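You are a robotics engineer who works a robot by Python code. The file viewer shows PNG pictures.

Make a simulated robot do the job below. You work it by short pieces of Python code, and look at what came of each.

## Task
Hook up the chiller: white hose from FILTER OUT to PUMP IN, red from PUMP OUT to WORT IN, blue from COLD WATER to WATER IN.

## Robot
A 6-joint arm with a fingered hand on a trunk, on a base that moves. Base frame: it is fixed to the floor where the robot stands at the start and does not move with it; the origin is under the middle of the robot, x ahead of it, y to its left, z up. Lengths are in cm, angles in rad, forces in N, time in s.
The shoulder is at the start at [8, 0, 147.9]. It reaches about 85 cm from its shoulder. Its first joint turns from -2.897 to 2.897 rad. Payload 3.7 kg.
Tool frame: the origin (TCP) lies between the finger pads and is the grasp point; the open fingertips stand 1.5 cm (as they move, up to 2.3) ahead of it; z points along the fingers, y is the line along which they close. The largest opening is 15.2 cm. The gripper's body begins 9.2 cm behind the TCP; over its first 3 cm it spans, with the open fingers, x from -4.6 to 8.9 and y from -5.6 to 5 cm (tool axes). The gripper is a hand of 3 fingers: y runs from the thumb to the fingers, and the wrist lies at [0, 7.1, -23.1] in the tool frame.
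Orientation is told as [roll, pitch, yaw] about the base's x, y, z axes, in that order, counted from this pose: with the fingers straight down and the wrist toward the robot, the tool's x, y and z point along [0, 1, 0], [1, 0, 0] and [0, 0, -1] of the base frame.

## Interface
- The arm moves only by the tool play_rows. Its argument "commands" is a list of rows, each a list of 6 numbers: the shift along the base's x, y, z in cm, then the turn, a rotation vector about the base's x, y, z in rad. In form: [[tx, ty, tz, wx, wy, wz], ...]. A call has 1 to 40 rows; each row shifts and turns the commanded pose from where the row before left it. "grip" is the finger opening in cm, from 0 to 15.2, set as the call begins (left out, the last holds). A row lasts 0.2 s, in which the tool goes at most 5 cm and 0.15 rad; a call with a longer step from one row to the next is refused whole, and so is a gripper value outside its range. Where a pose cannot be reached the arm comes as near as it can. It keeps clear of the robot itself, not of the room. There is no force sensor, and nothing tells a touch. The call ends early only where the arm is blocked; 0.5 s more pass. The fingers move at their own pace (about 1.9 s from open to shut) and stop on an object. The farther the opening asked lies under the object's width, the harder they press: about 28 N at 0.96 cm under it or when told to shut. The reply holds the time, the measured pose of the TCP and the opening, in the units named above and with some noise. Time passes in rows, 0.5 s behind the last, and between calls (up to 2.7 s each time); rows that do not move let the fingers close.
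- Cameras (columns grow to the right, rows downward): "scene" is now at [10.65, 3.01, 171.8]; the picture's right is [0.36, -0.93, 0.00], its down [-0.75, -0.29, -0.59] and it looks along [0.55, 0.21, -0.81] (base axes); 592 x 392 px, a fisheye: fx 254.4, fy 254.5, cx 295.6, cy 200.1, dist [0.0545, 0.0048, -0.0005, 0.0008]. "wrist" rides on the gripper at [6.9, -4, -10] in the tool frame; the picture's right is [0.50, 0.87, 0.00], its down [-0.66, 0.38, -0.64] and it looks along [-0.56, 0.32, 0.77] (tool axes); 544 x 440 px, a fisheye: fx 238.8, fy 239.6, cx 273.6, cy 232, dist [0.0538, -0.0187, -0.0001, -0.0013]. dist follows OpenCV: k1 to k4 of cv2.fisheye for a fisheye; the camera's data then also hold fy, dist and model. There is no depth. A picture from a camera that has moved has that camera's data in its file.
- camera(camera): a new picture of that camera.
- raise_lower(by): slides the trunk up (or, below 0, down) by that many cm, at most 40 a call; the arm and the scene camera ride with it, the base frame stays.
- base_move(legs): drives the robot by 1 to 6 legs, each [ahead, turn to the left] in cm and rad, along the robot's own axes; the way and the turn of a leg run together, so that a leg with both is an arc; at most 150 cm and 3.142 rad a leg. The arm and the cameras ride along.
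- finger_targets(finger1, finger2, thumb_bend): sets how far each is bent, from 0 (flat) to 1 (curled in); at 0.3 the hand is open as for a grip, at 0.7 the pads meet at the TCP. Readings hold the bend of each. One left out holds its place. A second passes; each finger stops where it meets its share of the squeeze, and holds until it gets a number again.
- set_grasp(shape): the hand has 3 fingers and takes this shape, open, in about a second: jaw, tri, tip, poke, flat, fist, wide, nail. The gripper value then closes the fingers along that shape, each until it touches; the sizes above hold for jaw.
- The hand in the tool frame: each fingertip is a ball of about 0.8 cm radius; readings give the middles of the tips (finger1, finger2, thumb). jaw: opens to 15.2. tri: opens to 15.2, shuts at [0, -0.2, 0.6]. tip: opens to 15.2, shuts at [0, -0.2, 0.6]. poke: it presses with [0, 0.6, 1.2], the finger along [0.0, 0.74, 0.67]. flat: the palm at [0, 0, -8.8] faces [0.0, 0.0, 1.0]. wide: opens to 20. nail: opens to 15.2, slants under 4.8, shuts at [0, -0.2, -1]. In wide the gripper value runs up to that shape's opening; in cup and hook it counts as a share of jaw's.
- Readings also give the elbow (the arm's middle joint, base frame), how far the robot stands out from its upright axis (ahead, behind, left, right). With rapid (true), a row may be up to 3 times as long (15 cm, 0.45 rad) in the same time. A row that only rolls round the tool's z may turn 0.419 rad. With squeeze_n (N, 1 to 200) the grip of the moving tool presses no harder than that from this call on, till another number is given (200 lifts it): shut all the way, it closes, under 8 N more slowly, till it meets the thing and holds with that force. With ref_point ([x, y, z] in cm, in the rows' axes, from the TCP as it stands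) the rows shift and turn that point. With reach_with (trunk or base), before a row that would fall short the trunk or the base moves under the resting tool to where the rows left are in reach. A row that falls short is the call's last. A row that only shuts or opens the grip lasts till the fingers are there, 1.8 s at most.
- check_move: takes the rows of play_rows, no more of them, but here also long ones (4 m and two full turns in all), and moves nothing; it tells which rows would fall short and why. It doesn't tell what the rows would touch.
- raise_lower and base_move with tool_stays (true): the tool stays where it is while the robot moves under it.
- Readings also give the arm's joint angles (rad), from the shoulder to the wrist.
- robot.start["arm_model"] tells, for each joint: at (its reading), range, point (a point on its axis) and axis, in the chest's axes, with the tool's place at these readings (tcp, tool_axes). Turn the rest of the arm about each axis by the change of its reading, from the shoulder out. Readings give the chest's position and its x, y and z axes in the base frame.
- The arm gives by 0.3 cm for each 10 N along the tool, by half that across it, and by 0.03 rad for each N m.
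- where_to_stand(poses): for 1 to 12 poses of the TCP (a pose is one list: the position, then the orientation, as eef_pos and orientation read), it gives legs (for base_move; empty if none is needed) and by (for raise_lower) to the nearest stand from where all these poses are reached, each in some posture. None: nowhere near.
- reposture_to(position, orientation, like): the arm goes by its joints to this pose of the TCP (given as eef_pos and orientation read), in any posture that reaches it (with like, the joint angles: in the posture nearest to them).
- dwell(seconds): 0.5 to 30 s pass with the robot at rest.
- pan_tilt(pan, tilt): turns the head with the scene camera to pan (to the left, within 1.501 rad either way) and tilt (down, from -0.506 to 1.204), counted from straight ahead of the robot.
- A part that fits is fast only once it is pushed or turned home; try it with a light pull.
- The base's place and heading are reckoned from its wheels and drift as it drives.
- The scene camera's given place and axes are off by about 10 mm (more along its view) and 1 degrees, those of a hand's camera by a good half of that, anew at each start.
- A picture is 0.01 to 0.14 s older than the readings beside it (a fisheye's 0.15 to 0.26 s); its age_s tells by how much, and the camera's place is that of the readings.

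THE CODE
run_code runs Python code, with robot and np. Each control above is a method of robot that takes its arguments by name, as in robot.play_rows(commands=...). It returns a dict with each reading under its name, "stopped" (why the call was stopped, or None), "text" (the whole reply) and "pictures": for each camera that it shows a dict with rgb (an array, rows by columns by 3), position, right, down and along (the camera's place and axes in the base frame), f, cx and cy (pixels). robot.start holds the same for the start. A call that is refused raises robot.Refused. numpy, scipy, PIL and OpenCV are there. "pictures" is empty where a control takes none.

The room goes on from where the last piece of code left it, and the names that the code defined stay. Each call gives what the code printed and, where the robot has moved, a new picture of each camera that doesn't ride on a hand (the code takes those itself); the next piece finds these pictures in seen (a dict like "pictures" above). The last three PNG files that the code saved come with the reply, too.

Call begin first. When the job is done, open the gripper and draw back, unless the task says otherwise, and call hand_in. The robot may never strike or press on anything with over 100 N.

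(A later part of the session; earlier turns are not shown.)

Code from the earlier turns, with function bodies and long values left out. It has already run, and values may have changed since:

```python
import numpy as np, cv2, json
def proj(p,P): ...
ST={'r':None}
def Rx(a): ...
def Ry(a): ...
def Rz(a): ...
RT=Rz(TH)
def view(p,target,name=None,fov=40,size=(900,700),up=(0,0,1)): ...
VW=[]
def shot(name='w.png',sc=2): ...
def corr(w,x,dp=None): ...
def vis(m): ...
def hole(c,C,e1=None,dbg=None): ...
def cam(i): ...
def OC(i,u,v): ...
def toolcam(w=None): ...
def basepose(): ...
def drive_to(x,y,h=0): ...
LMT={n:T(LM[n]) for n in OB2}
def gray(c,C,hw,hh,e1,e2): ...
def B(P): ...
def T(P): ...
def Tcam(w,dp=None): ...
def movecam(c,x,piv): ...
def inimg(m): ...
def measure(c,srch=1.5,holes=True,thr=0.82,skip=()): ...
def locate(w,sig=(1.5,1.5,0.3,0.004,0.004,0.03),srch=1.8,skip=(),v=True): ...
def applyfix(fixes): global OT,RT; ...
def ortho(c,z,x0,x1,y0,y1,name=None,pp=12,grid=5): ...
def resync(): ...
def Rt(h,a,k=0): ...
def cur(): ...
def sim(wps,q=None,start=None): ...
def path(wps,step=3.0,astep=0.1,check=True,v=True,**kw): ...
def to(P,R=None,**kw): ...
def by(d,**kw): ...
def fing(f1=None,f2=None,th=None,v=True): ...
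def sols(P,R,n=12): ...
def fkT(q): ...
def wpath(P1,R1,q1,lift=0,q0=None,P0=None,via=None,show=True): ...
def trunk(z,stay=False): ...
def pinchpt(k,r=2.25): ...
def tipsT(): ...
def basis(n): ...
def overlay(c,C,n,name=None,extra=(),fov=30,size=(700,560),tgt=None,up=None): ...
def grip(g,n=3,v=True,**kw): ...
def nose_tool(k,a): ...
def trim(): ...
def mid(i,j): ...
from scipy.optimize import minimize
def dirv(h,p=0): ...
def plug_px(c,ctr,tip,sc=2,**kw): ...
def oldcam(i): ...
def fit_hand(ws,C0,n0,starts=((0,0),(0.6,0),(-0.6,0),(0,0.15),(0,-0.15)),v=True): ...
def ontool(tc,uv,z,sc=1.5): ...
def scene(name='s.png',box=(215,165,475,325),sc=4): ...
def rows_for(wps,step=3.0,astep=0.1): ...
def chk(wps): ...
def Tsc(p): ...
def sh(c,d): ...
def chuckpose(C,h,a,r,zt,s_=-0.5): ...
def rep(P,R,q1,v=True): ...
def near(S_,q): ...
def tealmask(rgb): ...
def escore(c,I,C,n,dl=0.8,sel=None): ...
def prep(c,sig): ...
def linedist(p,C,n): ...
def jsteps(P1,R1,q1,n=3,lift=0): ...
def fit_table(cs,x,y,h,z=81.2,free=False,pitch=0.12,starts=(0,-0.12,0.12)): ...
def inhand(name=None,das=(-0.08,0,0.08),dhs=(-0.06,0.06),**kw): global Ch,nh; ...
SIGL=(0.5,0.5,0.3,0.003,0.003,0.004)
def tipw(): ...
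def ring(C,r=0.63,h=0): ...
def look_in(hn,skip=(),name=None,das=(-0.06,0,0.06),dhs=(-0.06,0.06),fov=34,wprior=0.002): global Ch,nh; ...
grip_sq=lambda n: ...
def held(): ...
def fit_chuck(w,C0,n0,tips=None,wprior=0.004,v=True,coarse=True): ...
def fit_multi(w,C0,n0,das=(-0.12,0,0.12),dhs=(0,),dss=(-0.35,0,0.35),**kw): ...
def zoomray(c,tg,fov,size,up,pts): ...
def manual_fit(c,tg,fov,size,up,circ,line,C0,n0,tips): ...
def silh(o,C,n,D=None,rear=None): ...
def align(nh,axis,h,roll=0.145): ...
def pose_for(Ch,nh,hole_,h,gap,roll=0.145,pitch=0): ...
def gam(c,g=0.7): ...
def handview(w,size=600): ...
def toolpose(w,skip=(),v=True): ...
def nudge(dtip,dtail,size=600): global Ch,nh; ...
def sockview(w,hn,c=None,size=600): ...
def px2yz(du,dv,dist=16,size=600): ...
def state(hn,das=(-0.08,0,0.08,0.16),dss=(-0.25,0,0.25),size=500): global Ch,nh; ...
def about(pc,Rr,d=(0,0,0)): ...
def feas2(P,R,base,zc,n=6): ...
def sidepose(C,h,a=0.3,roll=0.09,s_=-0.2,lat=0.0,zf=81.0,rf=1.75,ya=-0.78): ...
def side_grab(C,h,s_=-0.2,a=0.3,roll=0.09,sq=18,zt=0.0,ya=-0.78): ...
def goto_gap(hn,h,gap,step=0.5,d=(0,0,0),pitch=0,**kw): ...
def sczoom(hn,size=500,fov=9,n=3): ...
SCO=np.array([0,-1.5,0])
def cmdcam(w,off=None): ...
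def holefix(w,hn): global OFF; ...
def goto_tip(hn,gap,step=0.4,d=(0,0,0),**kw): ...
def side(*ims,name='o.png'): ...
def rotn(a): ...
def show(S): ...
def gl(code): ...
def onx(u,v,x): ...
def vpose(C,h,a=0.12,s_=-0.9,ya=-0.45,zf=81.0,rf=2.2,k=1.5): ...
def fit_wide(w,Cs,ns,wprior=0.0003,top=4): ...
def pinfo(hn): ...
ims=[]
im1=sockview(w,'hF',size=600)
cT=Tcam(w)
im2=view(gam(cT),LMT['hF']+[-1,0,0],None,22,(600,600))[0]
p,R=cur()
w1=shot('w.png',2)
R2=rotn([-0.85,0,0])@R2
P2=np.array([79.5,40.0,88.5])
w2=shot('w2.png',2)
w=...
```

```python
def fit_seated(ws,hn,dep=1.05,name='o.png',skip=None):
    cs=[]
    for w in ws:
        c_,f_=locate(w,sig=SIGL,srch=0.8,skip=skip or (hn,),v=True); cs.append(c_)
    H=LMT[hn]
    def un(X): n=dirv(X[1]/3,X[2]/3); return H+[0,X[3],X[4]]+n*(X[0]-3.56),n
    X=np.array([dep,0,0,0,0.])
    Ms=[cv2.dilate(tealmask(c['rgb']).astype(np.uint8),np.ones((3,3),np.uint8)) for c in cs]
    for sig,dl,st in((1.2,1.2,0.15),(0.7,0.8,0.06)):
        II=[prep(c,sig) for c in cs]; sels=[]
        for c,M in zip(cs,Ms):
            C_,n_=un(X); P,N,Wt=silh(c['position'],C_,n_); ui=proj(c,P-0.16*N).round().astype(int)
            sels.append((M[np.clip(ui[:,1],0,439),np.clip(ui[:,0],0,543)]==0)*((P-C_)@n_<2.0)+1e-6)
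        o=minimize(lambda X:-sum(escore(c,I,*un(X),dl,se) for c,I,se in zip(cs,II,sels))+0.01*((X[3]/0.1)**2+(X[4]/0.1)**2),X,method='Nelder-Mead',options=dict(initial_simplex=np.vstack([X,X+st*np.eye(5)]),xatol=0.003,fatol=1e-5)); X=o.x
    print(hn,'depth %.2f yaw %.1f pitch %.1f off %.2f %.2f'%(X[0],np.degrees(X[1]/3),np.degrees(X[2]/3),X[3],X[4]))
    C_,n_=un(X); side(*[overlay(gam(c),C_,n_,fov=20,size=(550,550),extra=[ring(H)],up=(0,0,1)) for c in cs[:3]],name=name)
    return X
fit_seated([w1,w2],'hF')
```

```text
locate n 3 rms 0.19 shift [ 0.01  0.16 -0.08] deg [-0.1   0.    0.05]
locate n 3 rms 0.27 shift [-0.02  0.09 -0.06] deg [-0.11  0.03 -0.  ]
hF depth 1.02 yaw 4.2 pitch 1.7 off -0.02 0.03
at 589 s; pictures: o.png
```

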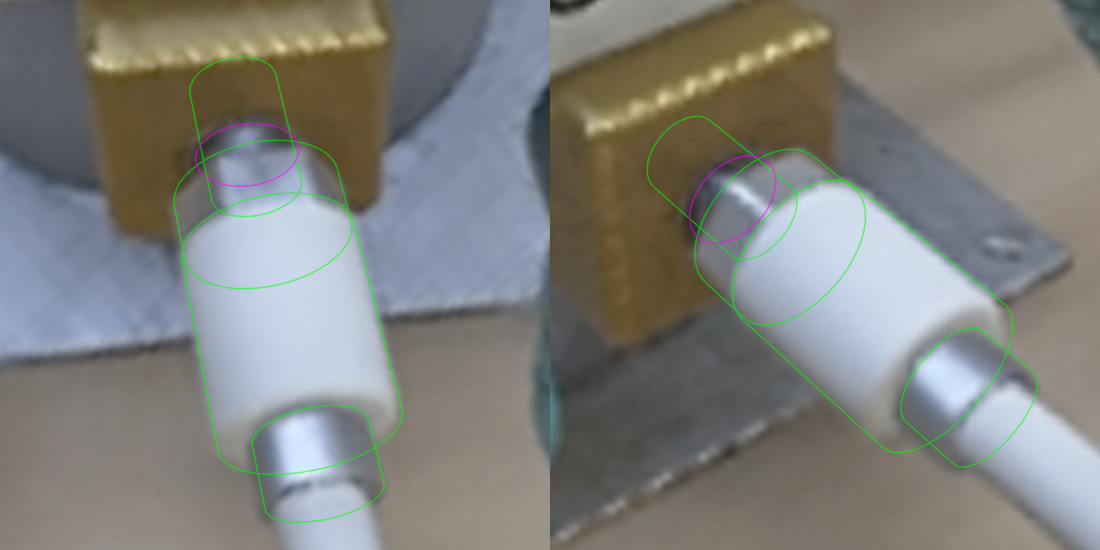

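```python
Ch=np.array([-1.55,-1.0,0.25]); nh=np.array([-0.998,-0.04,-0.03]); nh/=np.linalg.norm(nh); ROLL=-0.35
OFF=np.array([-0.05,0.14,-0.3])
P1,R1=pose_for(Ch,nh,LMT['hF'],np.radians(4.2),-1.02,roll=ROLL,pitch=np.radians(1.7)); P1=P1-OFF
grip(5.0,3)
wps=[(P1-R1[:,2]*3.5+[-0.6,0,0],R1),(P1+[-0.25,0,0],R1)]; print(sim(wps))
path(wps[:1],step=1.5); path(wps[1:],step=0.7); grip(4.2,2); to(P1,R1,step=0.2)
w=shot(None); side(sockview(w,'hF'))
```

```text
bend [0.57, 0.57, 0.57] tips [[2.75, 1.64, 0.7], [-2.83, 1.62, 0.62], [-0.01, -3.29, 0.6]] 4.89
(array([-0.22,  0.77,  0.  ,  1.13, -1.1 , -1.82, -1.83]), {'maxstep': 0.11, 'err': 0.0, 'margin': 0.07})
at [80.68 38.35 88.62] e [ 0.01 -0.12 -0.27] ea [0.13 0.06 0.41] q [-0.243, 0.782, 0.0, 1.223, -1.126, -1.881, -1.916] stop None
at [81.05 37.25 85.36] e [-0.06 -0.02 -0.25] ea [ 0.14 -0.05  0.34] q [-0.22, 0.759, 0.0, 1.143, -1.094, -1.819, -1.831] stop None
bend [0.59, 0.59, 0.59] tips [[2.47, 1.45, 0.55], [-2.46, 1.4, 0.62], [0.02, -2.9, 0.58]] 4.15
at [81.31 37.11 85.37] e [-0.04 -0.17 -0.24] ea [0.08 0.   0.32] q [-0.22, 0.768, 0.0, 1.122, -1.093, -1.812, -1.819] stop None
view 121
at 596 s; pictures: scene, o.png
```

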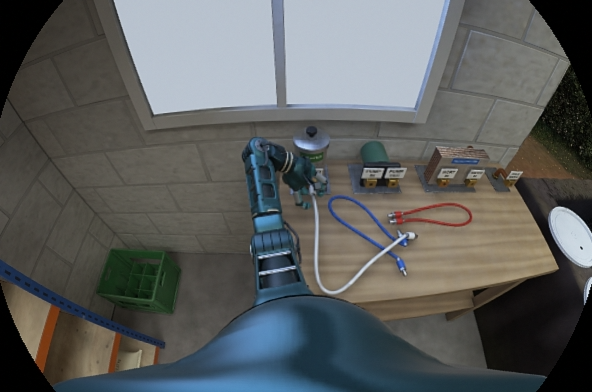

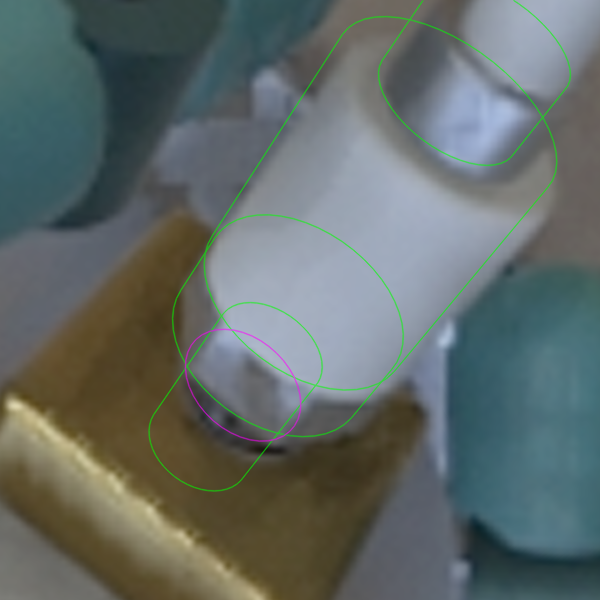

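```python
p,R=cur(); d=R@np.array([0,0.18,-0.03]); OFF=OFF-d; by(d,step=0.2)
grip(0,8,squeeze_n=18)
by([0,0,0]); w=shot(None); side(sockview(w,'hF'))
C1,n1=fit_wide(w,[Ch],[nh,nh+[0,0,-0.08],nh+[0,0,0.08]],wprior=0.0005,top=2)
```

```text
at [81.39 37.37 85.29] e [ 0.05 -0.08 -0.28] ea [0.08 0.   0.32] q [-0.223, 0.77, 0.0, 1.119, -1.093, -1.813, -1.815] stop None
bend [0.72, 0.7, 0.62] tips [[0.36, 0.19, 0.55], [-0.84, 0.46, 0.52], [0.0, -2.14, 0.53]] 1.63
at [81.19 37.36 85.24] e [-0.15 -0.09 -0.33] ea [0.13 0.06 0.07] q [-0.222, 0.768, 0.0, 1.122, -1.093, -1.817, -1.815] stop None
view 122
score 0.395 C [-1.09 -1.31 -0.51] n [-0.992, 0.012, 0.129] a_eff 7.4 tip [-4.62 -1.27 -0.05] d [1.96 2.07 1.43] s [-1.28 -0.09 -0.96]
score 0.391 C [-1.07 -1.33 -0.52] n [-0.991, 0.007, 0.133] a_eff 7.6 tip [-4.6  -1.3  -0.05] d [1.97 2.08 1.44] s [-1.27 -0.08 -0.93]
at 600 s; pictures: scene, o.png
```

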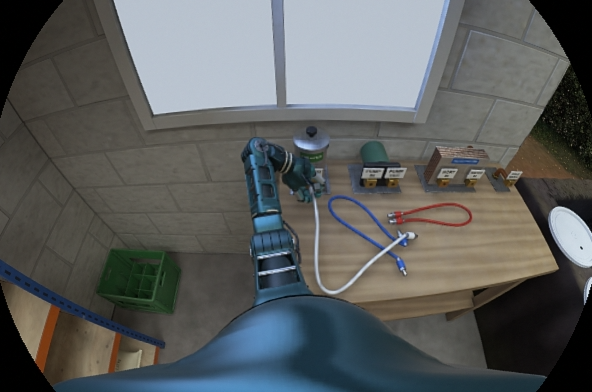

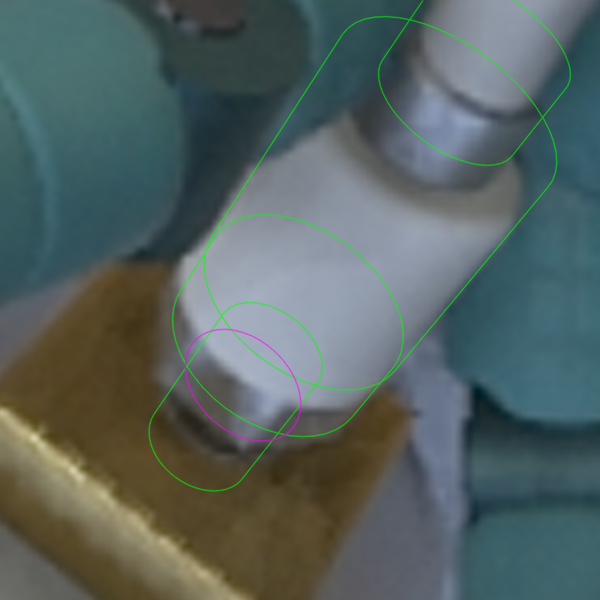

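```python
H=LMT['hF']-OFF
P1,R1=about(H,Rz(np.radians(-3.2))@Ry(np.radians(1.5)))
to(P1,R1,step=0.2); 
to(P1+[0.3,0,0],R1,step=0.15)
w=shot(None); im1=sockview(w,'hF')
for dy,dz in ((0.2,0),(0,0.2),(-0.2,0),(0,-0.2),(0.2,0),(0,0.2),(0,0)):
    to(P1+[0.4,dy,dz],R1,step=0.1)
w=shot(None); im2=sockview(w,'hF'); print(ST['r']['fingertips'])
side(im1,im2)
```

```text
at [81.36 37.55 85.4 ] e [-0.02 -0.14 -0.28] ea [ 0.37 -0.02  0.01] q [-0.22, 0.819, 0.0, 1.026, -1.089, -1.855, -1.768] stop None
at [81.28 37.53 85.21] e [-0.39 -0.15 -0.47] ea [ 0.31  0.08 -0.09] q [-0.218, 0.827, 0.0, 1.004, -1.086, -1.852, -1.759] stop None
view 123
at [81.18 37.68 85.36] e [-0.6  -0.2  -0.32] ea [ 0.19  0.13 -0.22] q [-0.222, 0.834, 0.0, 0.988, -1.086, -1.854, -1.749] stop None
at [81.38 37.63 85.48] e [-0.4  -0.05 -0.4 ] ea [ 0.36  0.19 -0.24] q [-0.22, 0.834, 0.0, 0.995, -1.086, -1.855, -1.758] stop None
at [81.39 37.56 85.16] e [-0.38  0.08 -0.52] ea [ 0.25  0.19 -0.13] q [-0.218, 0.833, 0.0, 0.99, -1.084, -1.848, -1.752] stop None
at [81.37 37.46 85.02] e [-0.41 -0.22 -0.46] ea [ 0.25  0.19 -0.24] q [-0.22, 0.834, 0.0, 0.979, -1.084, -1.847, -1.744] stop None
at [81.47 37.75 85.13] e [-0.31 -0.14 -0.55] ea [ 0.25  0.19 -0.24] q [-0.222, 0.836, 0.0, 0.977, -1.084, -1.85, -1.744] stop None
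at [81.32 37.56 85.53] e [-0.46 -0.13 -0.35] ea [ 0.3   0.19 -0.19] q [-0.218, 0.834, 0.0, 0.993, -1.084, -1.852, -1.756] stop None
at [81.36 37.45 85.13] e [-0.42 -0.23 -0.55] ea [ 0.26  0.03 -0.01] q [-0.218, 0.833, 0.0, 0.988, -1.084, -1.848, -1.751] stop None
view 124
[[0.36, 0.19, 0.55], [-0.84, 0.46, 0.52], [-0.02, -2.15, 0.49]]
at 609 s; pictures: scene, o.png
```

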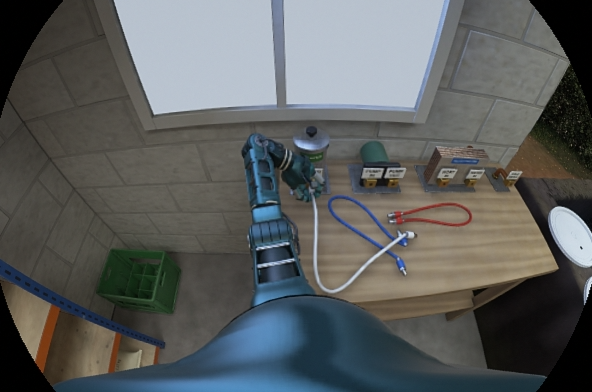

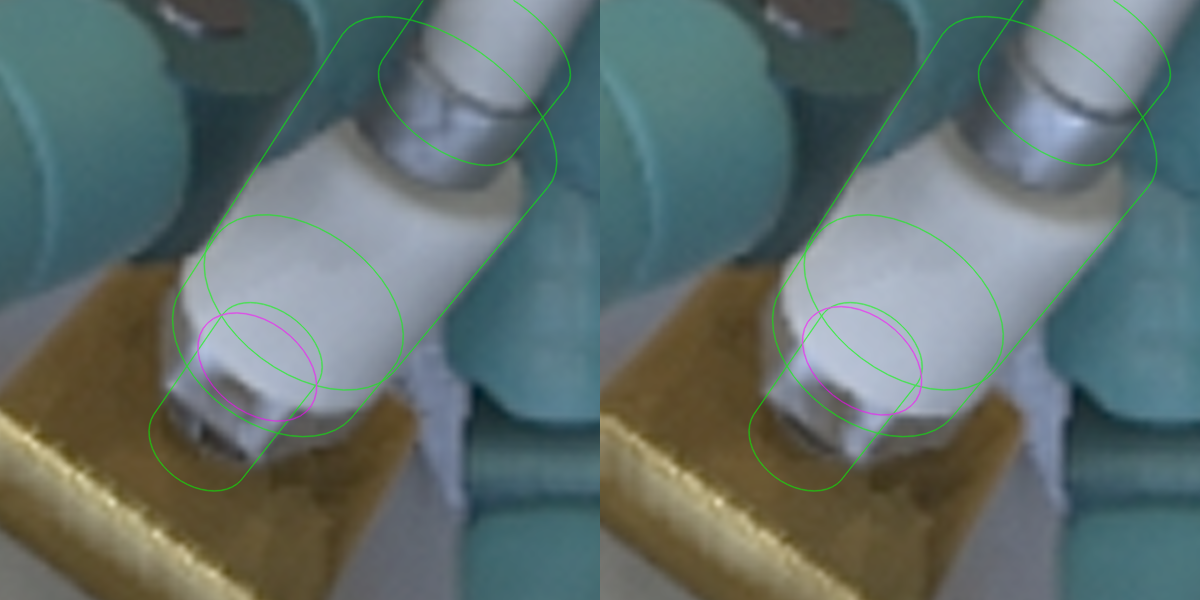

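```python
to(P1+[0.0,-0.1,-0.1],R1,step=0.2)
grip(4.6,5)
p,R=cur(); to(p-R[:,2]*3.5+[-0.9,0,0],step=0.7)
def gov(k): return T(VW[k]['tp']),RT.T@VW[k]['tR']
P_,R_=gov(119); to(P_+[0.1,0,0.25],R_,step=1.2); grip(8,4); w1=shot(None)
P_,R_=gov(120); to(P_+[0.05,0,0.25],R_,step=1.5); w2=shot(None)
fit_seated([w1,w2],'hF')
```

```text
at [81.31 37.67 85.13] e [-0.07  0.09 -0.45] ea [ 0.32 -0.03  0.12] q [-0.22, 0.822, 0.0, 1.012, -1.086, -1.85, -1.761] stop None
bend [0.58, 0.58, 0.58] tips [[2.72, 1.5, 0.63], [-2.7, 1.57, 0.58], [-0.06, -3.12, 0.65]] 4.58
at [80.57 38.72 88.67] e [ 0.02 -0.06 -0.2 ] ea [ 0.15 -0.09  0.08] q [-0.246, 0.824, 0.0, 1.138, -1.129, -1.927, -1.869] stop None
at [79.08 38.99 89.42] e [ 0.03 -0.   -0.18] ea [-0.06  0.05  0.27] q [-0.232, 0.869, 0.0, 1.093, -1.108, -1.995, -1.958] stop None
bend [0.49, 0.49, 0.49] tips [[4.05, 2.35, 0.56], [-4.19, 2.45, 0.68], [-0.02, -4.89, 0.62]] 7.93
view 125
at [79.44 39.91 88.35] e [-0.05 -0.06 -0.14] ea [ 0.17 -0.11  0.19] q [-0.407, 0.867, 0.0, 0.681, -1.536, -1.946, -1.534] stop None
view 126
locate n 4 rms 0.18 shift [-0.05  0.17 -0.1 ] deg [-0.23 -0.02 -0.03]
locate n 3 rms 0.27 shift [ 0.04  0.12 -0.01] deg [-0.12  0.02 -0.01]
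hF depth 1.12 yaw 2.9 pitch 1.3 off 0.01 0.01
at 619 s; pictures: scene, o.png
```

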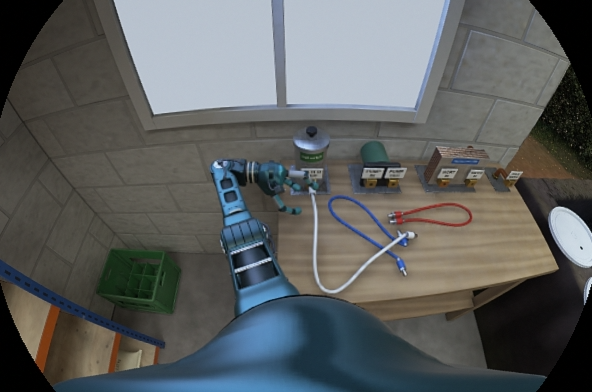

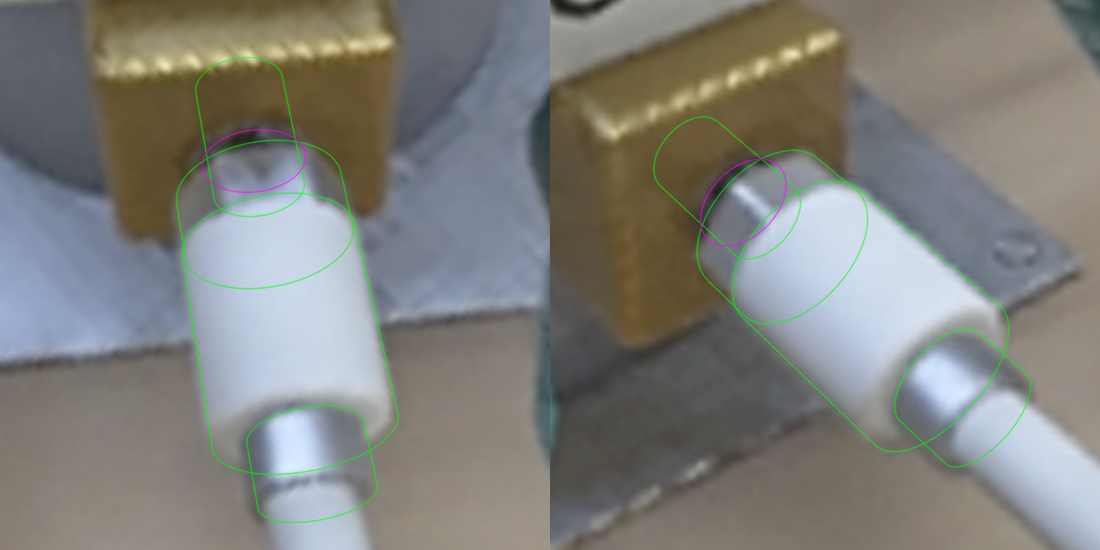

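```python
Ch=np.array([-1.75,-0.95,0.55]); nh=np.array([-0.998,-0.05,-0.0]); nh/=np.linalg.norm(nh); ROLL=-0.35
print(OFF)
P1,R1=pose_for(Ch,nh,LMT['hF'],np.radians(2.0),-1.12,roll=ROLL,pitch=np.radians(0.7)); P1=P1-OFF
grip(5.0,3)
wps=[(P1-R1[:,2]*3.5+[-0.6,0,0],R1),(P1+[-0.25,0,0],R1)]; print(sim(wps))
path(wps[:1],step=1.5); path(wps[1:],step=0.7); grip(4.2,2); to(P1,R1,step=0.2)
w=shot(None); im1=sockview(w,'hF')
grip(0,10,squeeze_n=6); by([0,0,0])
w=shot(None); side(im1,sockview(w,'hF'))
```

```text
[-0.03 -0.04 -0.27]
bend [0.57, 0.57, 0.57] tips [[2.97, 1.65, 0.58], [-2.88, 1.63, 0.63], [0.01, -3.28, 0.58]] 5.03
(array([-0.23,  0.77,  0.  ,  1.14, -1.1 , -1.85, -1.82]), {'maxstep': 0.1, 'err': 0.0, 'margin': 0.07})
at [80.56 38.84 88.93] e [-0.01  0.02 -0.28] ea [0.08 0.05 0.32] q [-0.253, 0.789, 0.0, 1.225, -1.136, -1.906, -1.904] stop None
at [80.89 37.45 85.61] e [-0.1  -0.17 -0.31] ea [-0.08 -0.13  0.26] q [-0.227, 0.763, 0.0, 1.147, -1.101, -1.84, -1.817] stop None
bend [0.6, 0.6, 0.59] tips [[2.54, 1.43, 0.63], [-2.48, 1.39, 0.63], [0.05, -2.89, 0.6]] 4.12
at [81.16 37.48 85.79] e [-0.09 -0.14 -0.13] ea [-0.03 -0.07  0.3 ] q [-0.225, 0.773, 0.0, 1.127, -1.1, -1.834, -1.81] stop None
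view 127
bend [0.71, 0.68, 0.63] tips [[0.58, 0.22, 0.65], [-1.22, 0.69, 0.58], [-0.03, -2.21, 0.58]] 1.62
at [81.15 37.53 85.65] e [-0.1  -0.09 -0.27] ea [-0.03 -0.07  0.3 ] q [-0.227, 0.771, 0.0, 1.129, -1.1, -1.834, -1.808] stop None
view 128
at 630 s; pictures: scene, o.png
```

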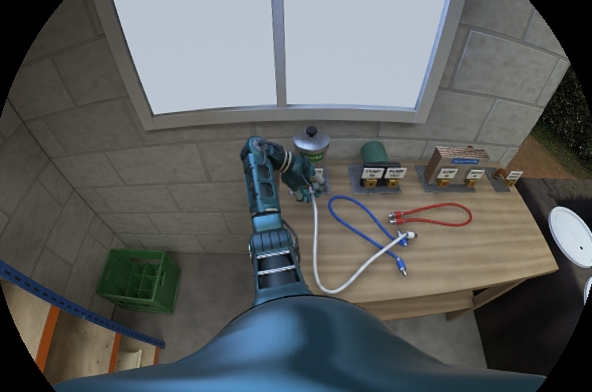

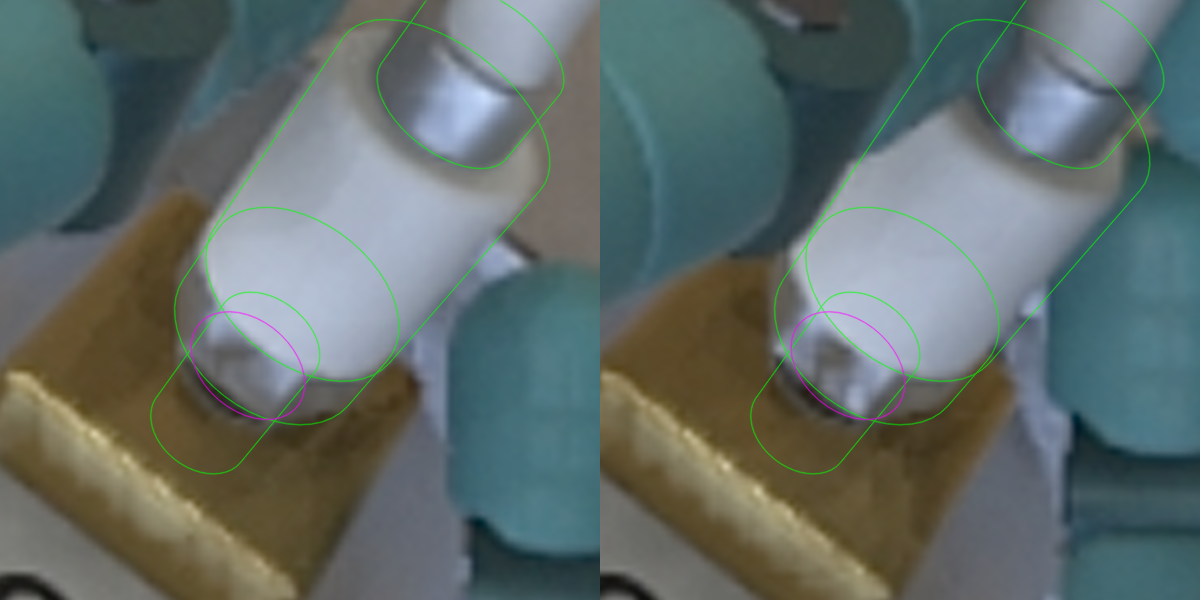

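```python
p,R=cur(); P1=p+R@np.array([0,0.25,0]); R1=R
to(P1,R1,step=0.1)
ims=[]
w=shot(None); ims.append(sockview(w,'hF',size=500))
Hc=LMT['hF']-OFF
def wig(P1,R1,Hc,push,rad=0.2,tw=0.12,n=2,v=True):
    wps=[]
    for k in range(1,n*8+1):
        t=k*np.pi/4; Rr=Rx(tw*np.sin(t/2*1.0 if n>1 else t)); 
        wps.append((Hc+Rr@(P1-Hc)+[push,rad*np.cos(t),rad*np.sin(t)],Rr@R1))
    wps.append((P1+[push,0,0],R1))
    return path(wps,step=0.3,astep=0.1,v=v)
wig(P1,R1,Hc,0.45); w=shot(None); ims.append(sockview(w,'hF',size=500)); print(ST['r']['fingertips'])
wig(P1,R1,Hc,0.7); w=shot(None); ims.append(sockview(w,'hF',size=500)); print(ST['r']['fingertips'])
side(*ims)
```

```text
at [81.14 37.65 85.61] e [-0.09 -0.2  -0.23] ea [-0.03  0.04  0.15] q [-0.23, 0.773, 0.0, 1.124, -1.1, -1.836, -1.803] stop None
view 129
at [81.23 37.66 85.61] e [-0.44 -0.19 -0.23] ea [-0.09 -0.02 -0.23] q [-0.229, 0.785, 0.0, 1.094, -1.096, -1.834, -1.787] stop None
view 130
[[0.4, 0.28, 0.47], [-0.97, 0.49, 0.38], [0.04, -2.28, 0.7]]
at [81.38 37.77 85.54] e [-0.54 -0.09 -0.3 ] ea [-0.12  0.41 -0.16] q [-0.23, 0.799, 0.0, 1.068, -1.098, -1.833, -1.782] stop None
view 131
[[0.4, 0.28, 0.47], [-0.97, 0.49, 0.38], [0.04, -2.28, 0.7]]
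at 640 s; pictures: scene, o.png
```

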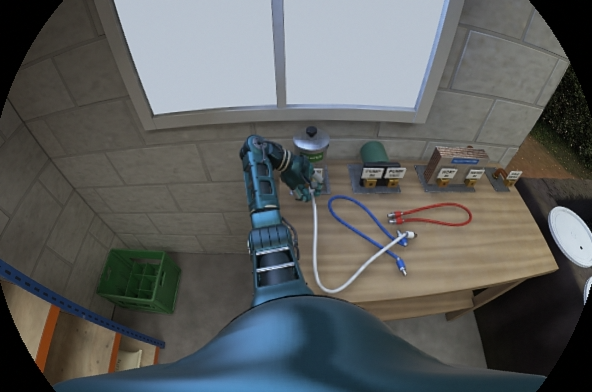

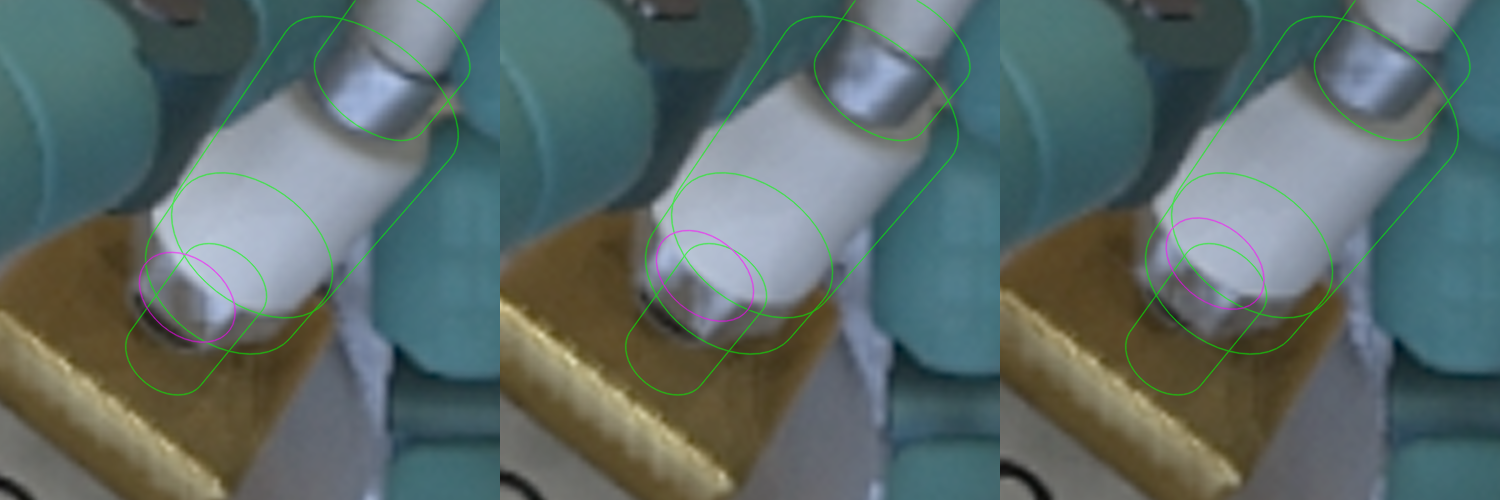

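```python
to(P1+[0.1,0,0],R1,step=0.2); grip(0,3,squeeze_n=14)
ims=[]
w=shot(None); ims.append(sockview(w,'hF',size=500))
wig(P1,R1,Hc,-0.15,rad=0.15,tw=0.08); w=shot(None); ims.append(sockview(w,'hF',size=500)); print(ST['r']['fingertips'])
wig(P1,R1,Hc,-0.35,rad=0.15,tw=0.08); w=shot(None); ims.append(sockview(w,'hF',size=500)); print(ST['r']['fingertips'])
side(*ims)
```

```text
at [81.49 37.71 85.68] e [ 0.17 -0.15 -0.16] ea [-0.09 -0.02  0.17] q [-0.23, 0.78, 0.0, 1.112, -1.101, -1.834, -1.803] stop None
bend [0.72, 0.7, 0.63] tips [[0.46, 0.13, 0.49], [-0.95, 0.46, 0.39], [0.04, -2.28, 0.7]] 1.51
view 132
at [81.15 37.78 85.49] e [ 0.08 -0.07 -0.35] ea [-0.14 -0.08  0.36] q [-0.236, 0.77, 0.0, 1.129, -1.105, -1.838, -1.806] stop None
view 133
[[0.3, 0.24, 0.54], [-0.78, 0.51, 0.33], [0.04, -2.28, 0.7]]
at [80.92 37.87 85.48] e [ 0.04  0.02 -0.36] ea [-0.01 -0.29  0.38] q [-0.236, 0.759, 0.0, 1.15, -1.105, -1.843, -1.808] stop None
view 134
[[0.37, 0.2, 0.52], [-0.78, 0.51, 0.33], [-0.01, -2.22, 0.67]]
at 651 s; pictures: scene, o.png
```

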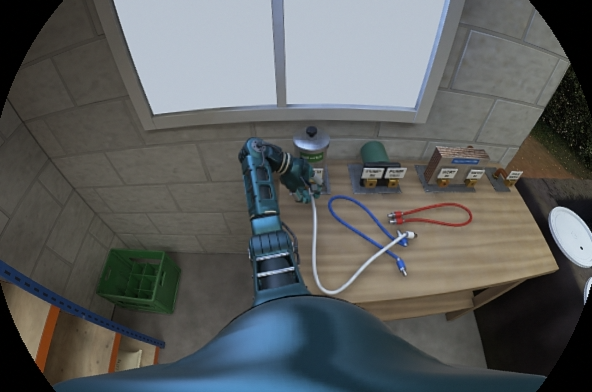

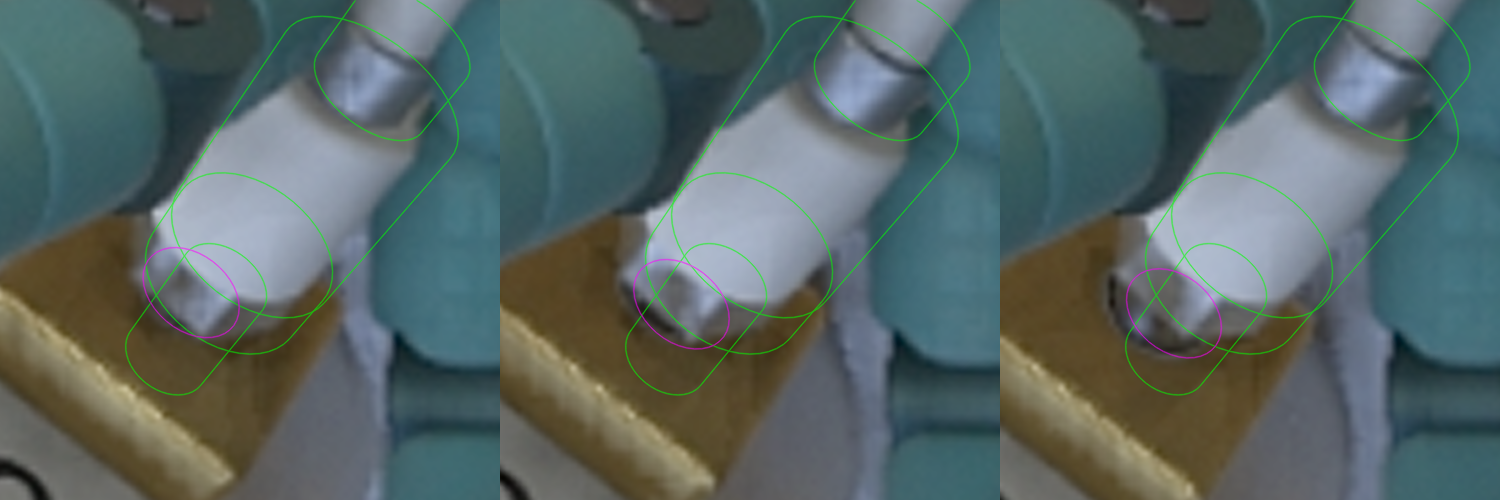

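```python
ims=[]
for pu in (0.3,0.6,0.9):
    wig(P1,R1,Hc,pu,rad=0.15,tw=0.08); w=shot(None); ims.append(sockview(w,'hF',size=500)); print(ST['r']['fingertips'])
side(*ims)
```

```text
at [81.11 37.74 85.71] e [-0.42 -0.11 -0.13] ea [-0.28  0.23  0.18] q [-0.232, 0.778, 0.0, 1.107, -1.103, -1.836, -1.796] stop None
view 135
[[0.37, 0.2, 0.52], [-0.77, 0.4, 0.43], [0.0, -2.27, 0.73]]
at [81.29 37.74 85.59] e [-0.53 -0.12 -0.25] ea [-0.02  0.58 -0.16] q [-0.23, 0.794, 0.0, 1.077, -1.096, -1.836, -1.789] stop None
view 136
[[0.37, 0.2, 0.52], [-0.77, 0.4, 0.43], [0.0, -2.27, 0.73]]
at [81.57 37.79 85.68] e [-0.56 -0.06 -0.16] ea [-0.18  0.35 -0.26] q [-0.23, 0.801, 0.0, 1.063, -1.098, -1.831, -1.778] stop None
view 137
[[0.37, 0.2, 0.52], [-0.77, 0.4, 0.43], [0.0, -2.27, 0.73]]
at 664 s; pictures: scene, o.png
```

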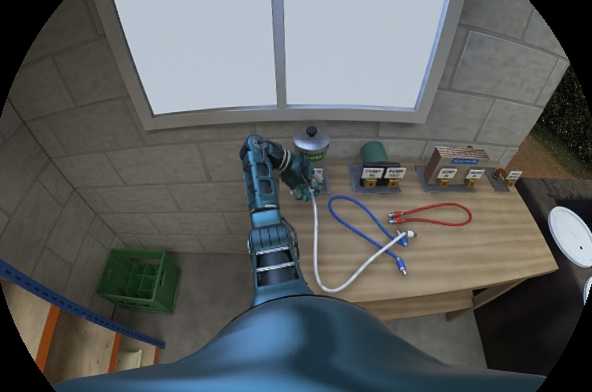

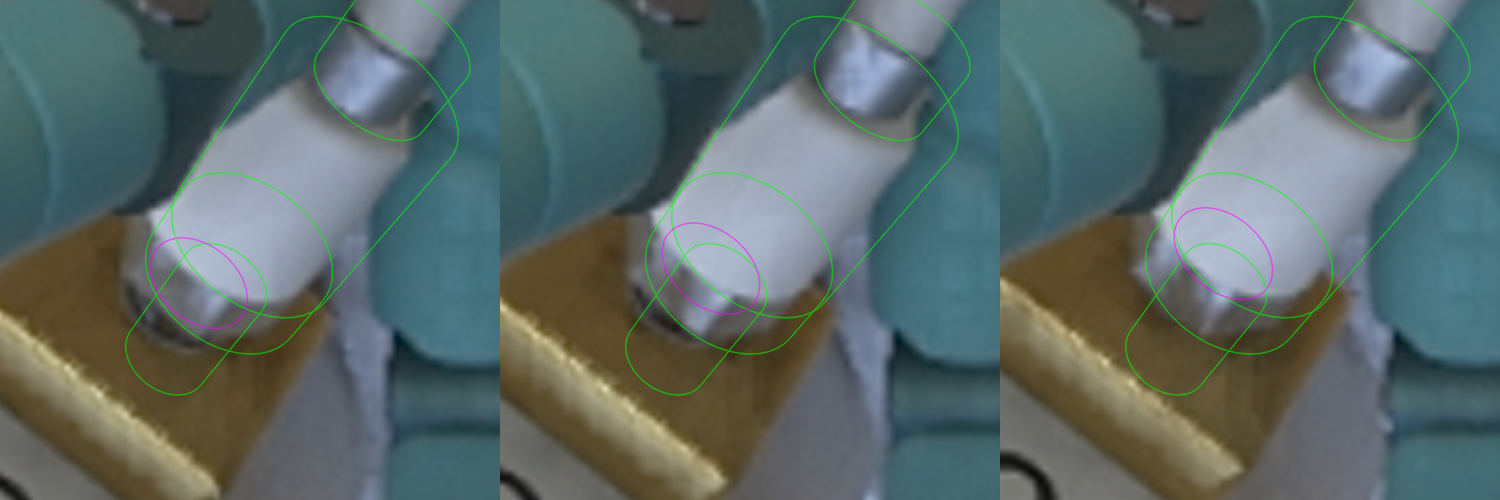

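```python
ims=[]
for pu in (1.15,1.35):
    wig(P1,R1,Hc,pu,rad=0.15,tw=0.08); w=shot(None); ims.append(sockview(w,'hF',size=500)); print(ST['r']['fingertips'])
    if (T(ST['p'])-cur()[0])[0]<-0.8: break
side(*ims)
```

```text
at [81.75 37.8  85.69] e [-0.62 -0.06 -0.15] ea [-0.07  0.46 -0.18] q [-0.229, 0.815, 0.0, 1.037, -1.094, -1.826, -1.77] stop None
view 138
[[0.37, 0.2, 0.52], [-0.77, 0.4, 0.43], [0.0, -2.27, 0.73]]
at [81.8  37.83 85.68] e [-0.77 -0.03 -0.16] ea [ 0.06  0.26 -0.27] q [-0.229, 0.815, 0.0, 1.035, -1.091, -1.824, -1.766] stop None
view 139
[[0.37, 0.2, 0.52], [-0.76, 0.39, 0.27], [0.0, -2.27, 0.73]]
at 672 s; pictures: scene, o.png
```

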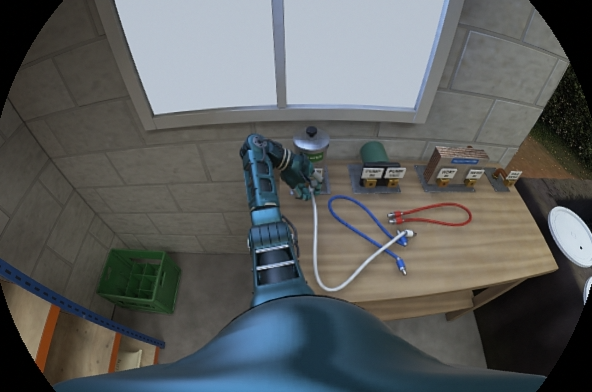

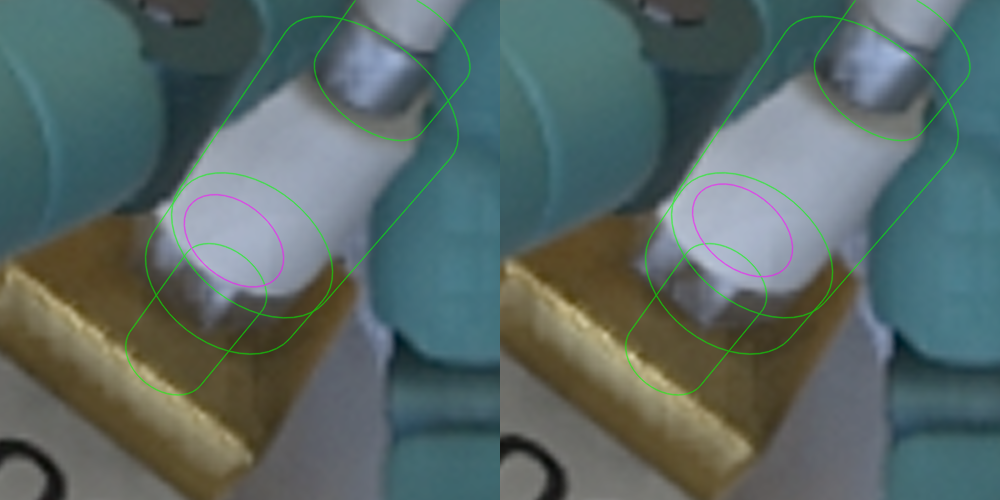

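```python
ims=[]
to(P1+[0.5,0,0],R1,step=0.2); w=shot(None); ims.append(sockview(w,'hF',size=500))
for pu in (0.3,0.1):
    wig(P1,R1,Hc,pu,rad=0.15,tw=0.08); w=shot(None); ims.append(sockview(w,'hF',size=500)); print(ST['r']['fingertips'])
side(*ims)
```

```text
at [81.71 37.81 85.7 ] e [-0.01 -0.05 -0.14] ea [ 0.1  -0.17 -0.18] q [-0.229, 0.798, 0.0, 1.077, -1.096, -1.829, -1.78] stop None
view 140
at [81.58 37.83 85.61] e [ 0.06 -0.02 -0.23] ea [-0.21  0.02  0.49] q [-0.232, 0.791, 0.0, 1.093, -1.098, -1.829, -1.792] stop None
view 141
[[0.37, 0.2, 0.52], [-0.76, 0.5, 0.38], [0.0, -2.27, 0.73]]
at [81.58 37.93 85.6 ] e [ 0.25  0.07 -0.24] ea [-0.12 -0.35  0.11] q [-0.234, 0.782, 0.0, 1.108, -1.101, -1.833, -1.789] stop None
view 142
[[0.37, 0.2, 0.52], [-0.84, 0.32, 0.4], [0.0, -2.2, 0.75]]
at 682 s; pictures: scene, o.png
```

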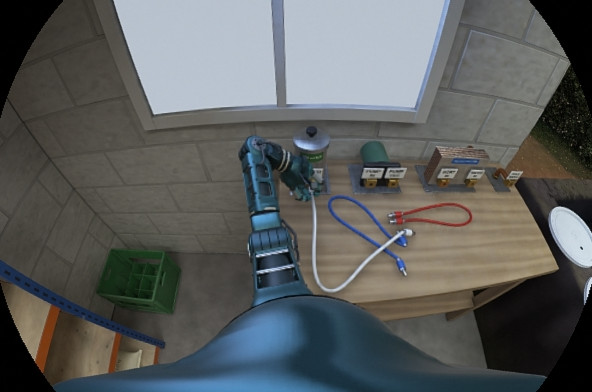

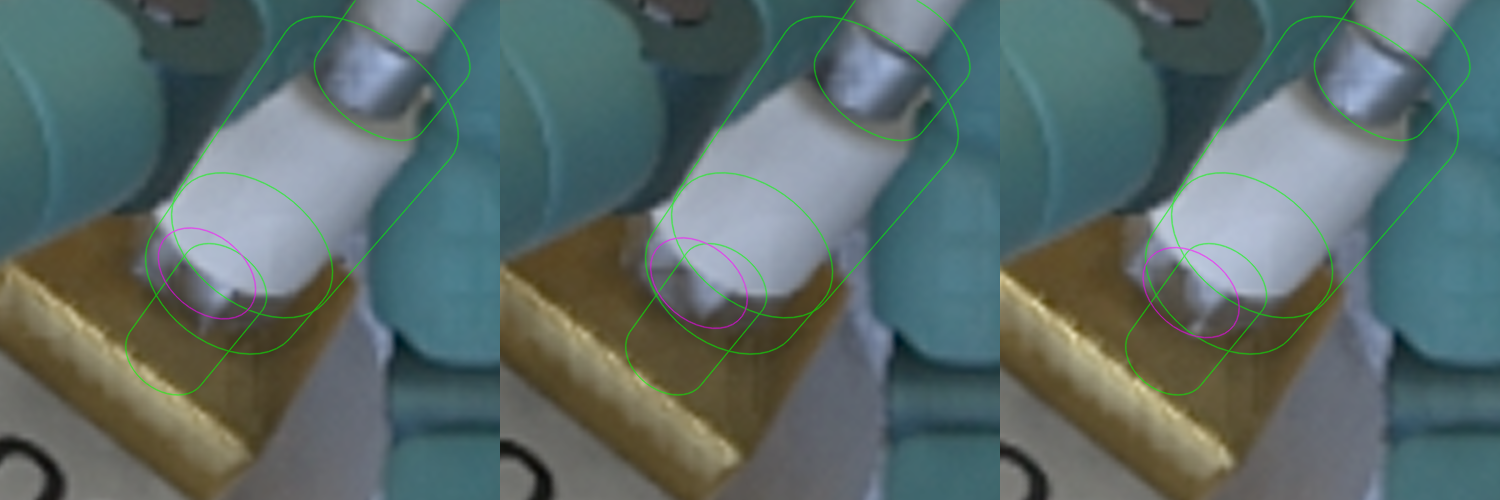

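```python
wig(P1,R1,Hc,1.0,rad=0.12,tw=0.05,n=1)
to(P1+[0.5,0,0],R1,step=0.2)
grip(4.4,5)
p,R=cur(); to(p-R[:,2]*3.5+[-1.1,0,0],step=0.7)
P_,R_=gov(119); to(P_+[0.1,0,0.25],R_,step=1.2); grip(8,4); w1=shot(None)
P_,R_=gov(120); to(P_+[0.05,0,0.25],R_,step=1.5); w2=shot(None)
fit_seated([w1,w2],'hF',dep=1.5)
```

```text
at [81.74 37.84 85.61] e [-0.48 -0.01 -0.23] ea [ 0.16  0.48 -0.18] q [-0.229, 0.808, 0.0, 1.051, -1.091, -1.827, -1.775] stop None
at [81.7  37.74 85.57] e [-0.03 -0.11 -0.27] ea [0.2  0.   0.34] q [-0.229, 0.792, 0.0, 1.089, -1.094, -1.829, -1.791] stop None
bend [0.59, 0.58, 0.59] tips [[2.63, 1.49, 0.6], [-2.55, 1.53, 0.49], [0.02, -3.05, 0.59]] 4.37
at [80.55 39.02 89.01] e [ 0.01 -0.04 -0.12] ea [0.2 0.  0.4] q [-0.257, 0.792, 0.0, 1.218, -1.134, -1.908, -1.901] stop None
at [79.01 39.04 89.42] e [-0.04  0.05 -0.18] ea [0.46 0.04 0.29] q [-0.232, 0.866, 0.0, 1.103, -1.107, -2.0, -1.962] stop None
bend [0.49, 0.49, 0.49] tips [[4.09, 2.35, 0.56], [-4.22, 2.36, 0.61], [0.01, -4.83, 0.64]] 7.91
view 143
at [79.54 39.94 88.31] e [ 0.04 -0.03 -0.18] ea [-0.06 -0.    0.11] q [-0.408, 0.871, 0.0, 0.67, -1.536, -1.95, -1.531] stop None
view 144
locate n 4 rms 0.19 shift [-0.06  0.01 -0.13] deg [-0.12 -0.02 -0.02]
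locate n 3 rms 0.26 shift [ 0.05  0.05 -0.1 ] deg [-0.11  0.03 -0.01]
hF depth 1.52 yaw 1.8 pitch 2.3 off 0.01 0.01
at 694 s; pictures: scene, o.png
```

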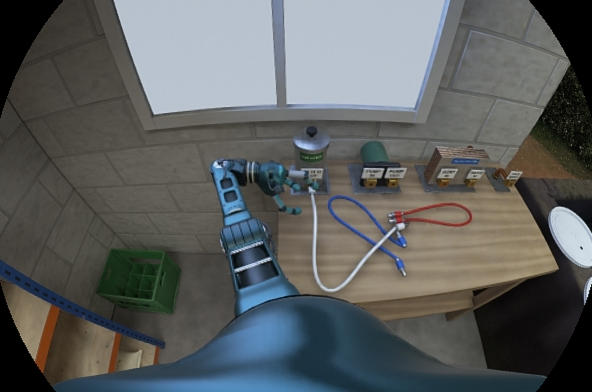

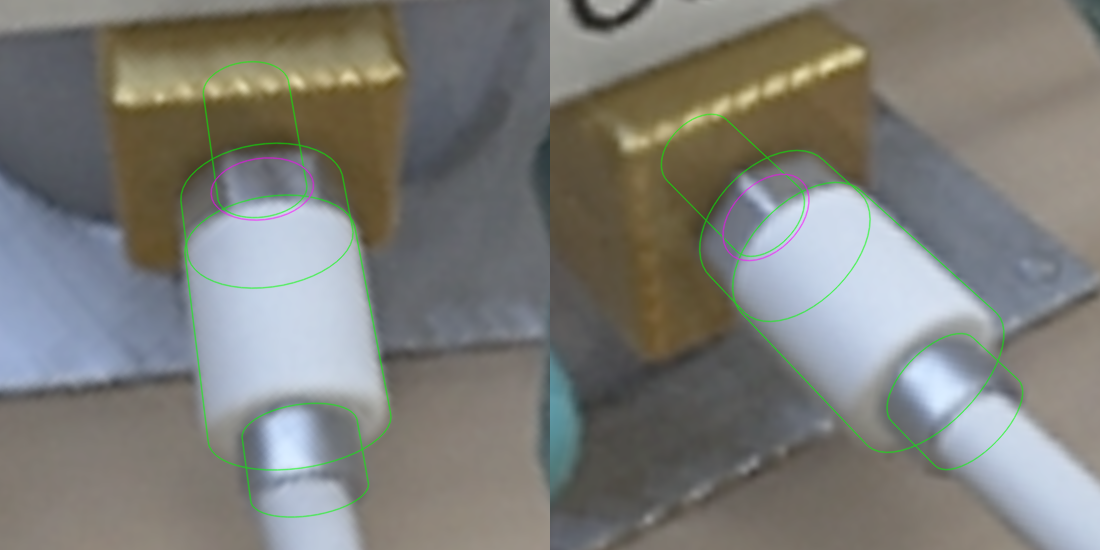

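```python
p,R=cur()
ps=robot.camera(camera='scene')['pictures']['scene']; cS=Tsc(ps); cS['position']=cS['position']-SCO
ortho(cS,81,45,95,-55,48,'s.png',pp=10)
b=basepose()
for h in (-0.6,-1.0,-1.3):
  for zc in (122,128,134):
    print(h,zc,show(feas2([70,8,90],Rt(h,0.15,1.5),b,zc)),show(feas2([70,8,82],Rt(h,0.15,1.5),b,zc)))
for zc in (118,122,126): print(zc,show(feas2([82.2,17.7,85.8],Rx(-0.3)@Rt(0,0.05,1.5),b,zc)))
```

```text
-0.6 122 [ 0.54  0.77  0.    1.43 -0.78 -1.97 -1.86] [ 0.54  0.68  0.    1.31 -0.73 -1.8  -1.7 ]
-0.6 128 [ 0.54  0.7   0.    1.35 -0.74 -1.85 -1.74] [ 0.54  0.64  0.    1.14 -0.71 -1.66 -1.57]
-0.6 134 [ 0.54  0.65  0.    1.21 -0.71 -1.71 -1.61] [ 0.54  0.65  0.    0.9  -0.71 -1.48 -1.41]
-1.0 122 None [ 0.53  0.78  0.    1.09 -0.75 -1.99 -1.33]
-1.0 128 None [ 0.53  0.77  0.    0.9  -0.7  -1.83 -1.18]
-1.0 134 [ 0.53  0.77  0.    0.98 -0.72 -1.89 -1.23] [ 0.53  0.84  0.    0.52 -0.68 -1.59 -0.98]
-1.3 122 None None
-1.3 128 None [ 0.53  0.9   0.    0.63 -0.61 -1.9  -0.85]
-1.3 134 [ 0.53  0.88  0.    0.74 -0.63 -1.98 -0.91] None
118 [ 0.19  0.85  0.    1.15 -0.96 -1.62 -1.99]
122 [ 0.19  0.82  0.    1.06 -0.96 -1.55 -1.9 ]
126 [ 0.19  0.8   0.    0.95 -0.97 -1.47 -1.79]
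at 694 s; pictures: s.png
```

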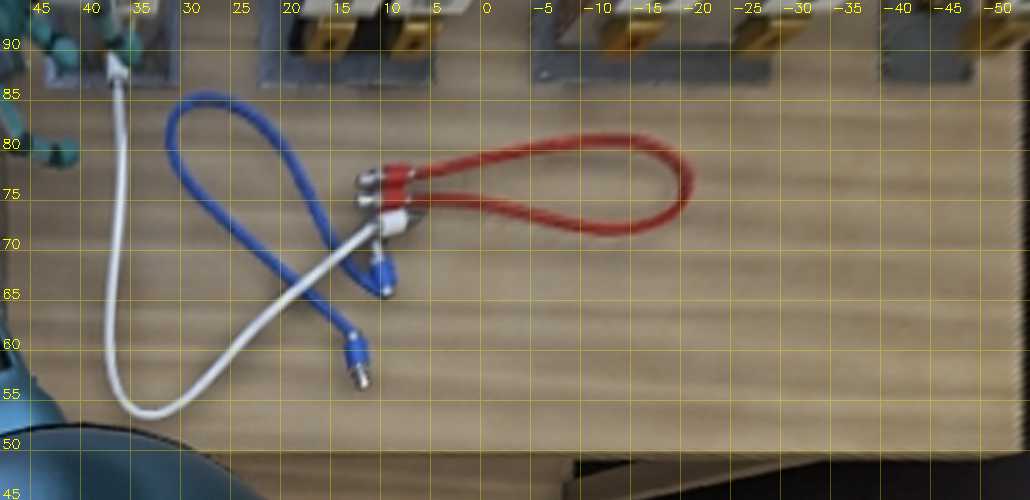

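```python
p,R=cur()
P2=np.array([74,38,96.]); R2=Rt(0,0.2,1.5)
print(sim([(p+[-3,0,3],R),(P2,R2)]))
for zc in (124,128,132): print(zc,show(feas2(P2,R2,b,zc)),show(feas2([70,10,92],Rt(-0.7,0.25,1.5),b,zc)))
```

```text
(array([-0.11,  0.61,  0.  ,  1.89, -0.9 , -2.01, -2.07]), {'maxstep': 0.23, 'err': 5.91, 'margin': 0.0})
124 None None
128 None [ 0.49  0.64  0.    1.51 -0.8  -1.95 -1.66]
132 None [ 0.49  0.6   0.    1.44 -0.77 -1.86 -1.57]
at 694 s; pictures: none, as the robot has not moved
```

```python
p,R=cur()
to(p+[-2.0,0.5,1.0],step=1.5); grip(5,3)
trunk(130)
p,R=cur(); print(p)
wps=[(np.array([74,34,96.]),Rx(-0.3)@Rt(-0.1,0.05,1.5)),(np.array([70.5,11,91.]),Rt(-0.7,0.2,1.5))]
print(sim(wps)); path(wps)
grip(9,4)
w=shot('w.png',2); c_,f_=locate(w,sig=SIGL,srch=1.0,skip=('hF',))
```

```text
at [77.48 40.48 89.27] e [-0.02  0.01 -0.22] ea [0.23 0.04 0.13] q [-0.429, 0.775, 0.0, 0.909, -1.59, -1.972, -1.682] stop None
bend [0.57, 0.57, 0.57] tips [[2.78, 1.67, 0.59], [-2.77, 1.59, 0.66], [0.04, -3.33, 0.53]] 5.0
chest [10.37, 45.09, 129.58] None [77.55 40.43 97.58]
[77.5  40.47 97.35]
(array([ 0.45,  0.64,  0.  ,  1.41, -0.78, -1.92, -1.61]), {'maxstep': 0.1, 'err': 0.39, 'margin': 0.0})
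Traceback (most recent call last):
  File "code152", line 6, in <module>
    print(sim(wps)); path(wps)
                     ~~~~^^^^^
  File "code22", line 19, in path
    if i['err']>0.1 or i['maxstep']>0.6: raise Exception('path bad %s %s'%(q,i))
                                         ^^^^^^^^^^^^^^^^^^^^^^^^^^^^^^^^^^^^^^^
Exception: path bad [ 0.45  0.64  0.    1.41 -0.78 -1.92 -1.61] {'maxstep': 0.1, 'err': 0.39, 'margin': 0.0}
at 698 s; pictures: scene
```

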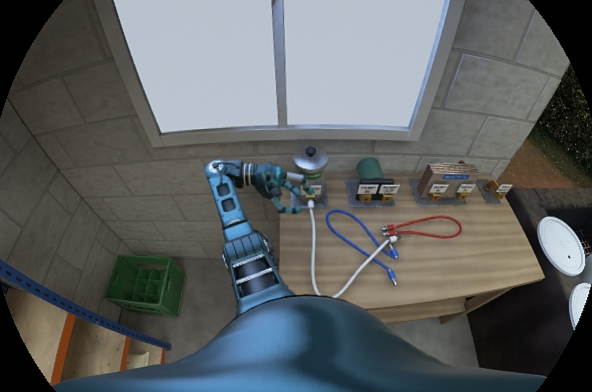

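```python
wps=[(np.array([74,34,95.]),Rx(-0.3)@Rt(-0.05,0.2,1.5)),(np.array([70.5,11,91.]),Rt(-0.7,0.2,1.5))]
print(sim(wps)); path(wps)
grip(9,4)
w=shot('w.png',2); c_,f_=locate(w,sig=SIGL,srch=1.0,skip=('hF',))
```

```text
(array([ 0.45,  0.64,  0.  ,  1.41, -0.78, -1.92, -1.61]), {'maxstep': 0.13, 'err': 0.0, 'margin': 0.05})
at [70.7  10.87 91.09] e [ 0.2  -0.13  0.09] ea [-0.21 -0.42  0.09] q [0.461, 0.646, 0.0, 1.414, -0.777, -1.918, -1.607] stop None
bend [0.46, 0.47, 0.47] tips [[4.62, 2.73, 0.53], [-4.56, 2.61, 0.56], [-0.04, -5.29, 0.58]] 8.88
view 145
locate n 13 rms 0.32 shift [ 0.17 -0.11 -0.  ] deg [-0.04  0.03  0.08]
at 703 s; pictures: scene, w.png
```

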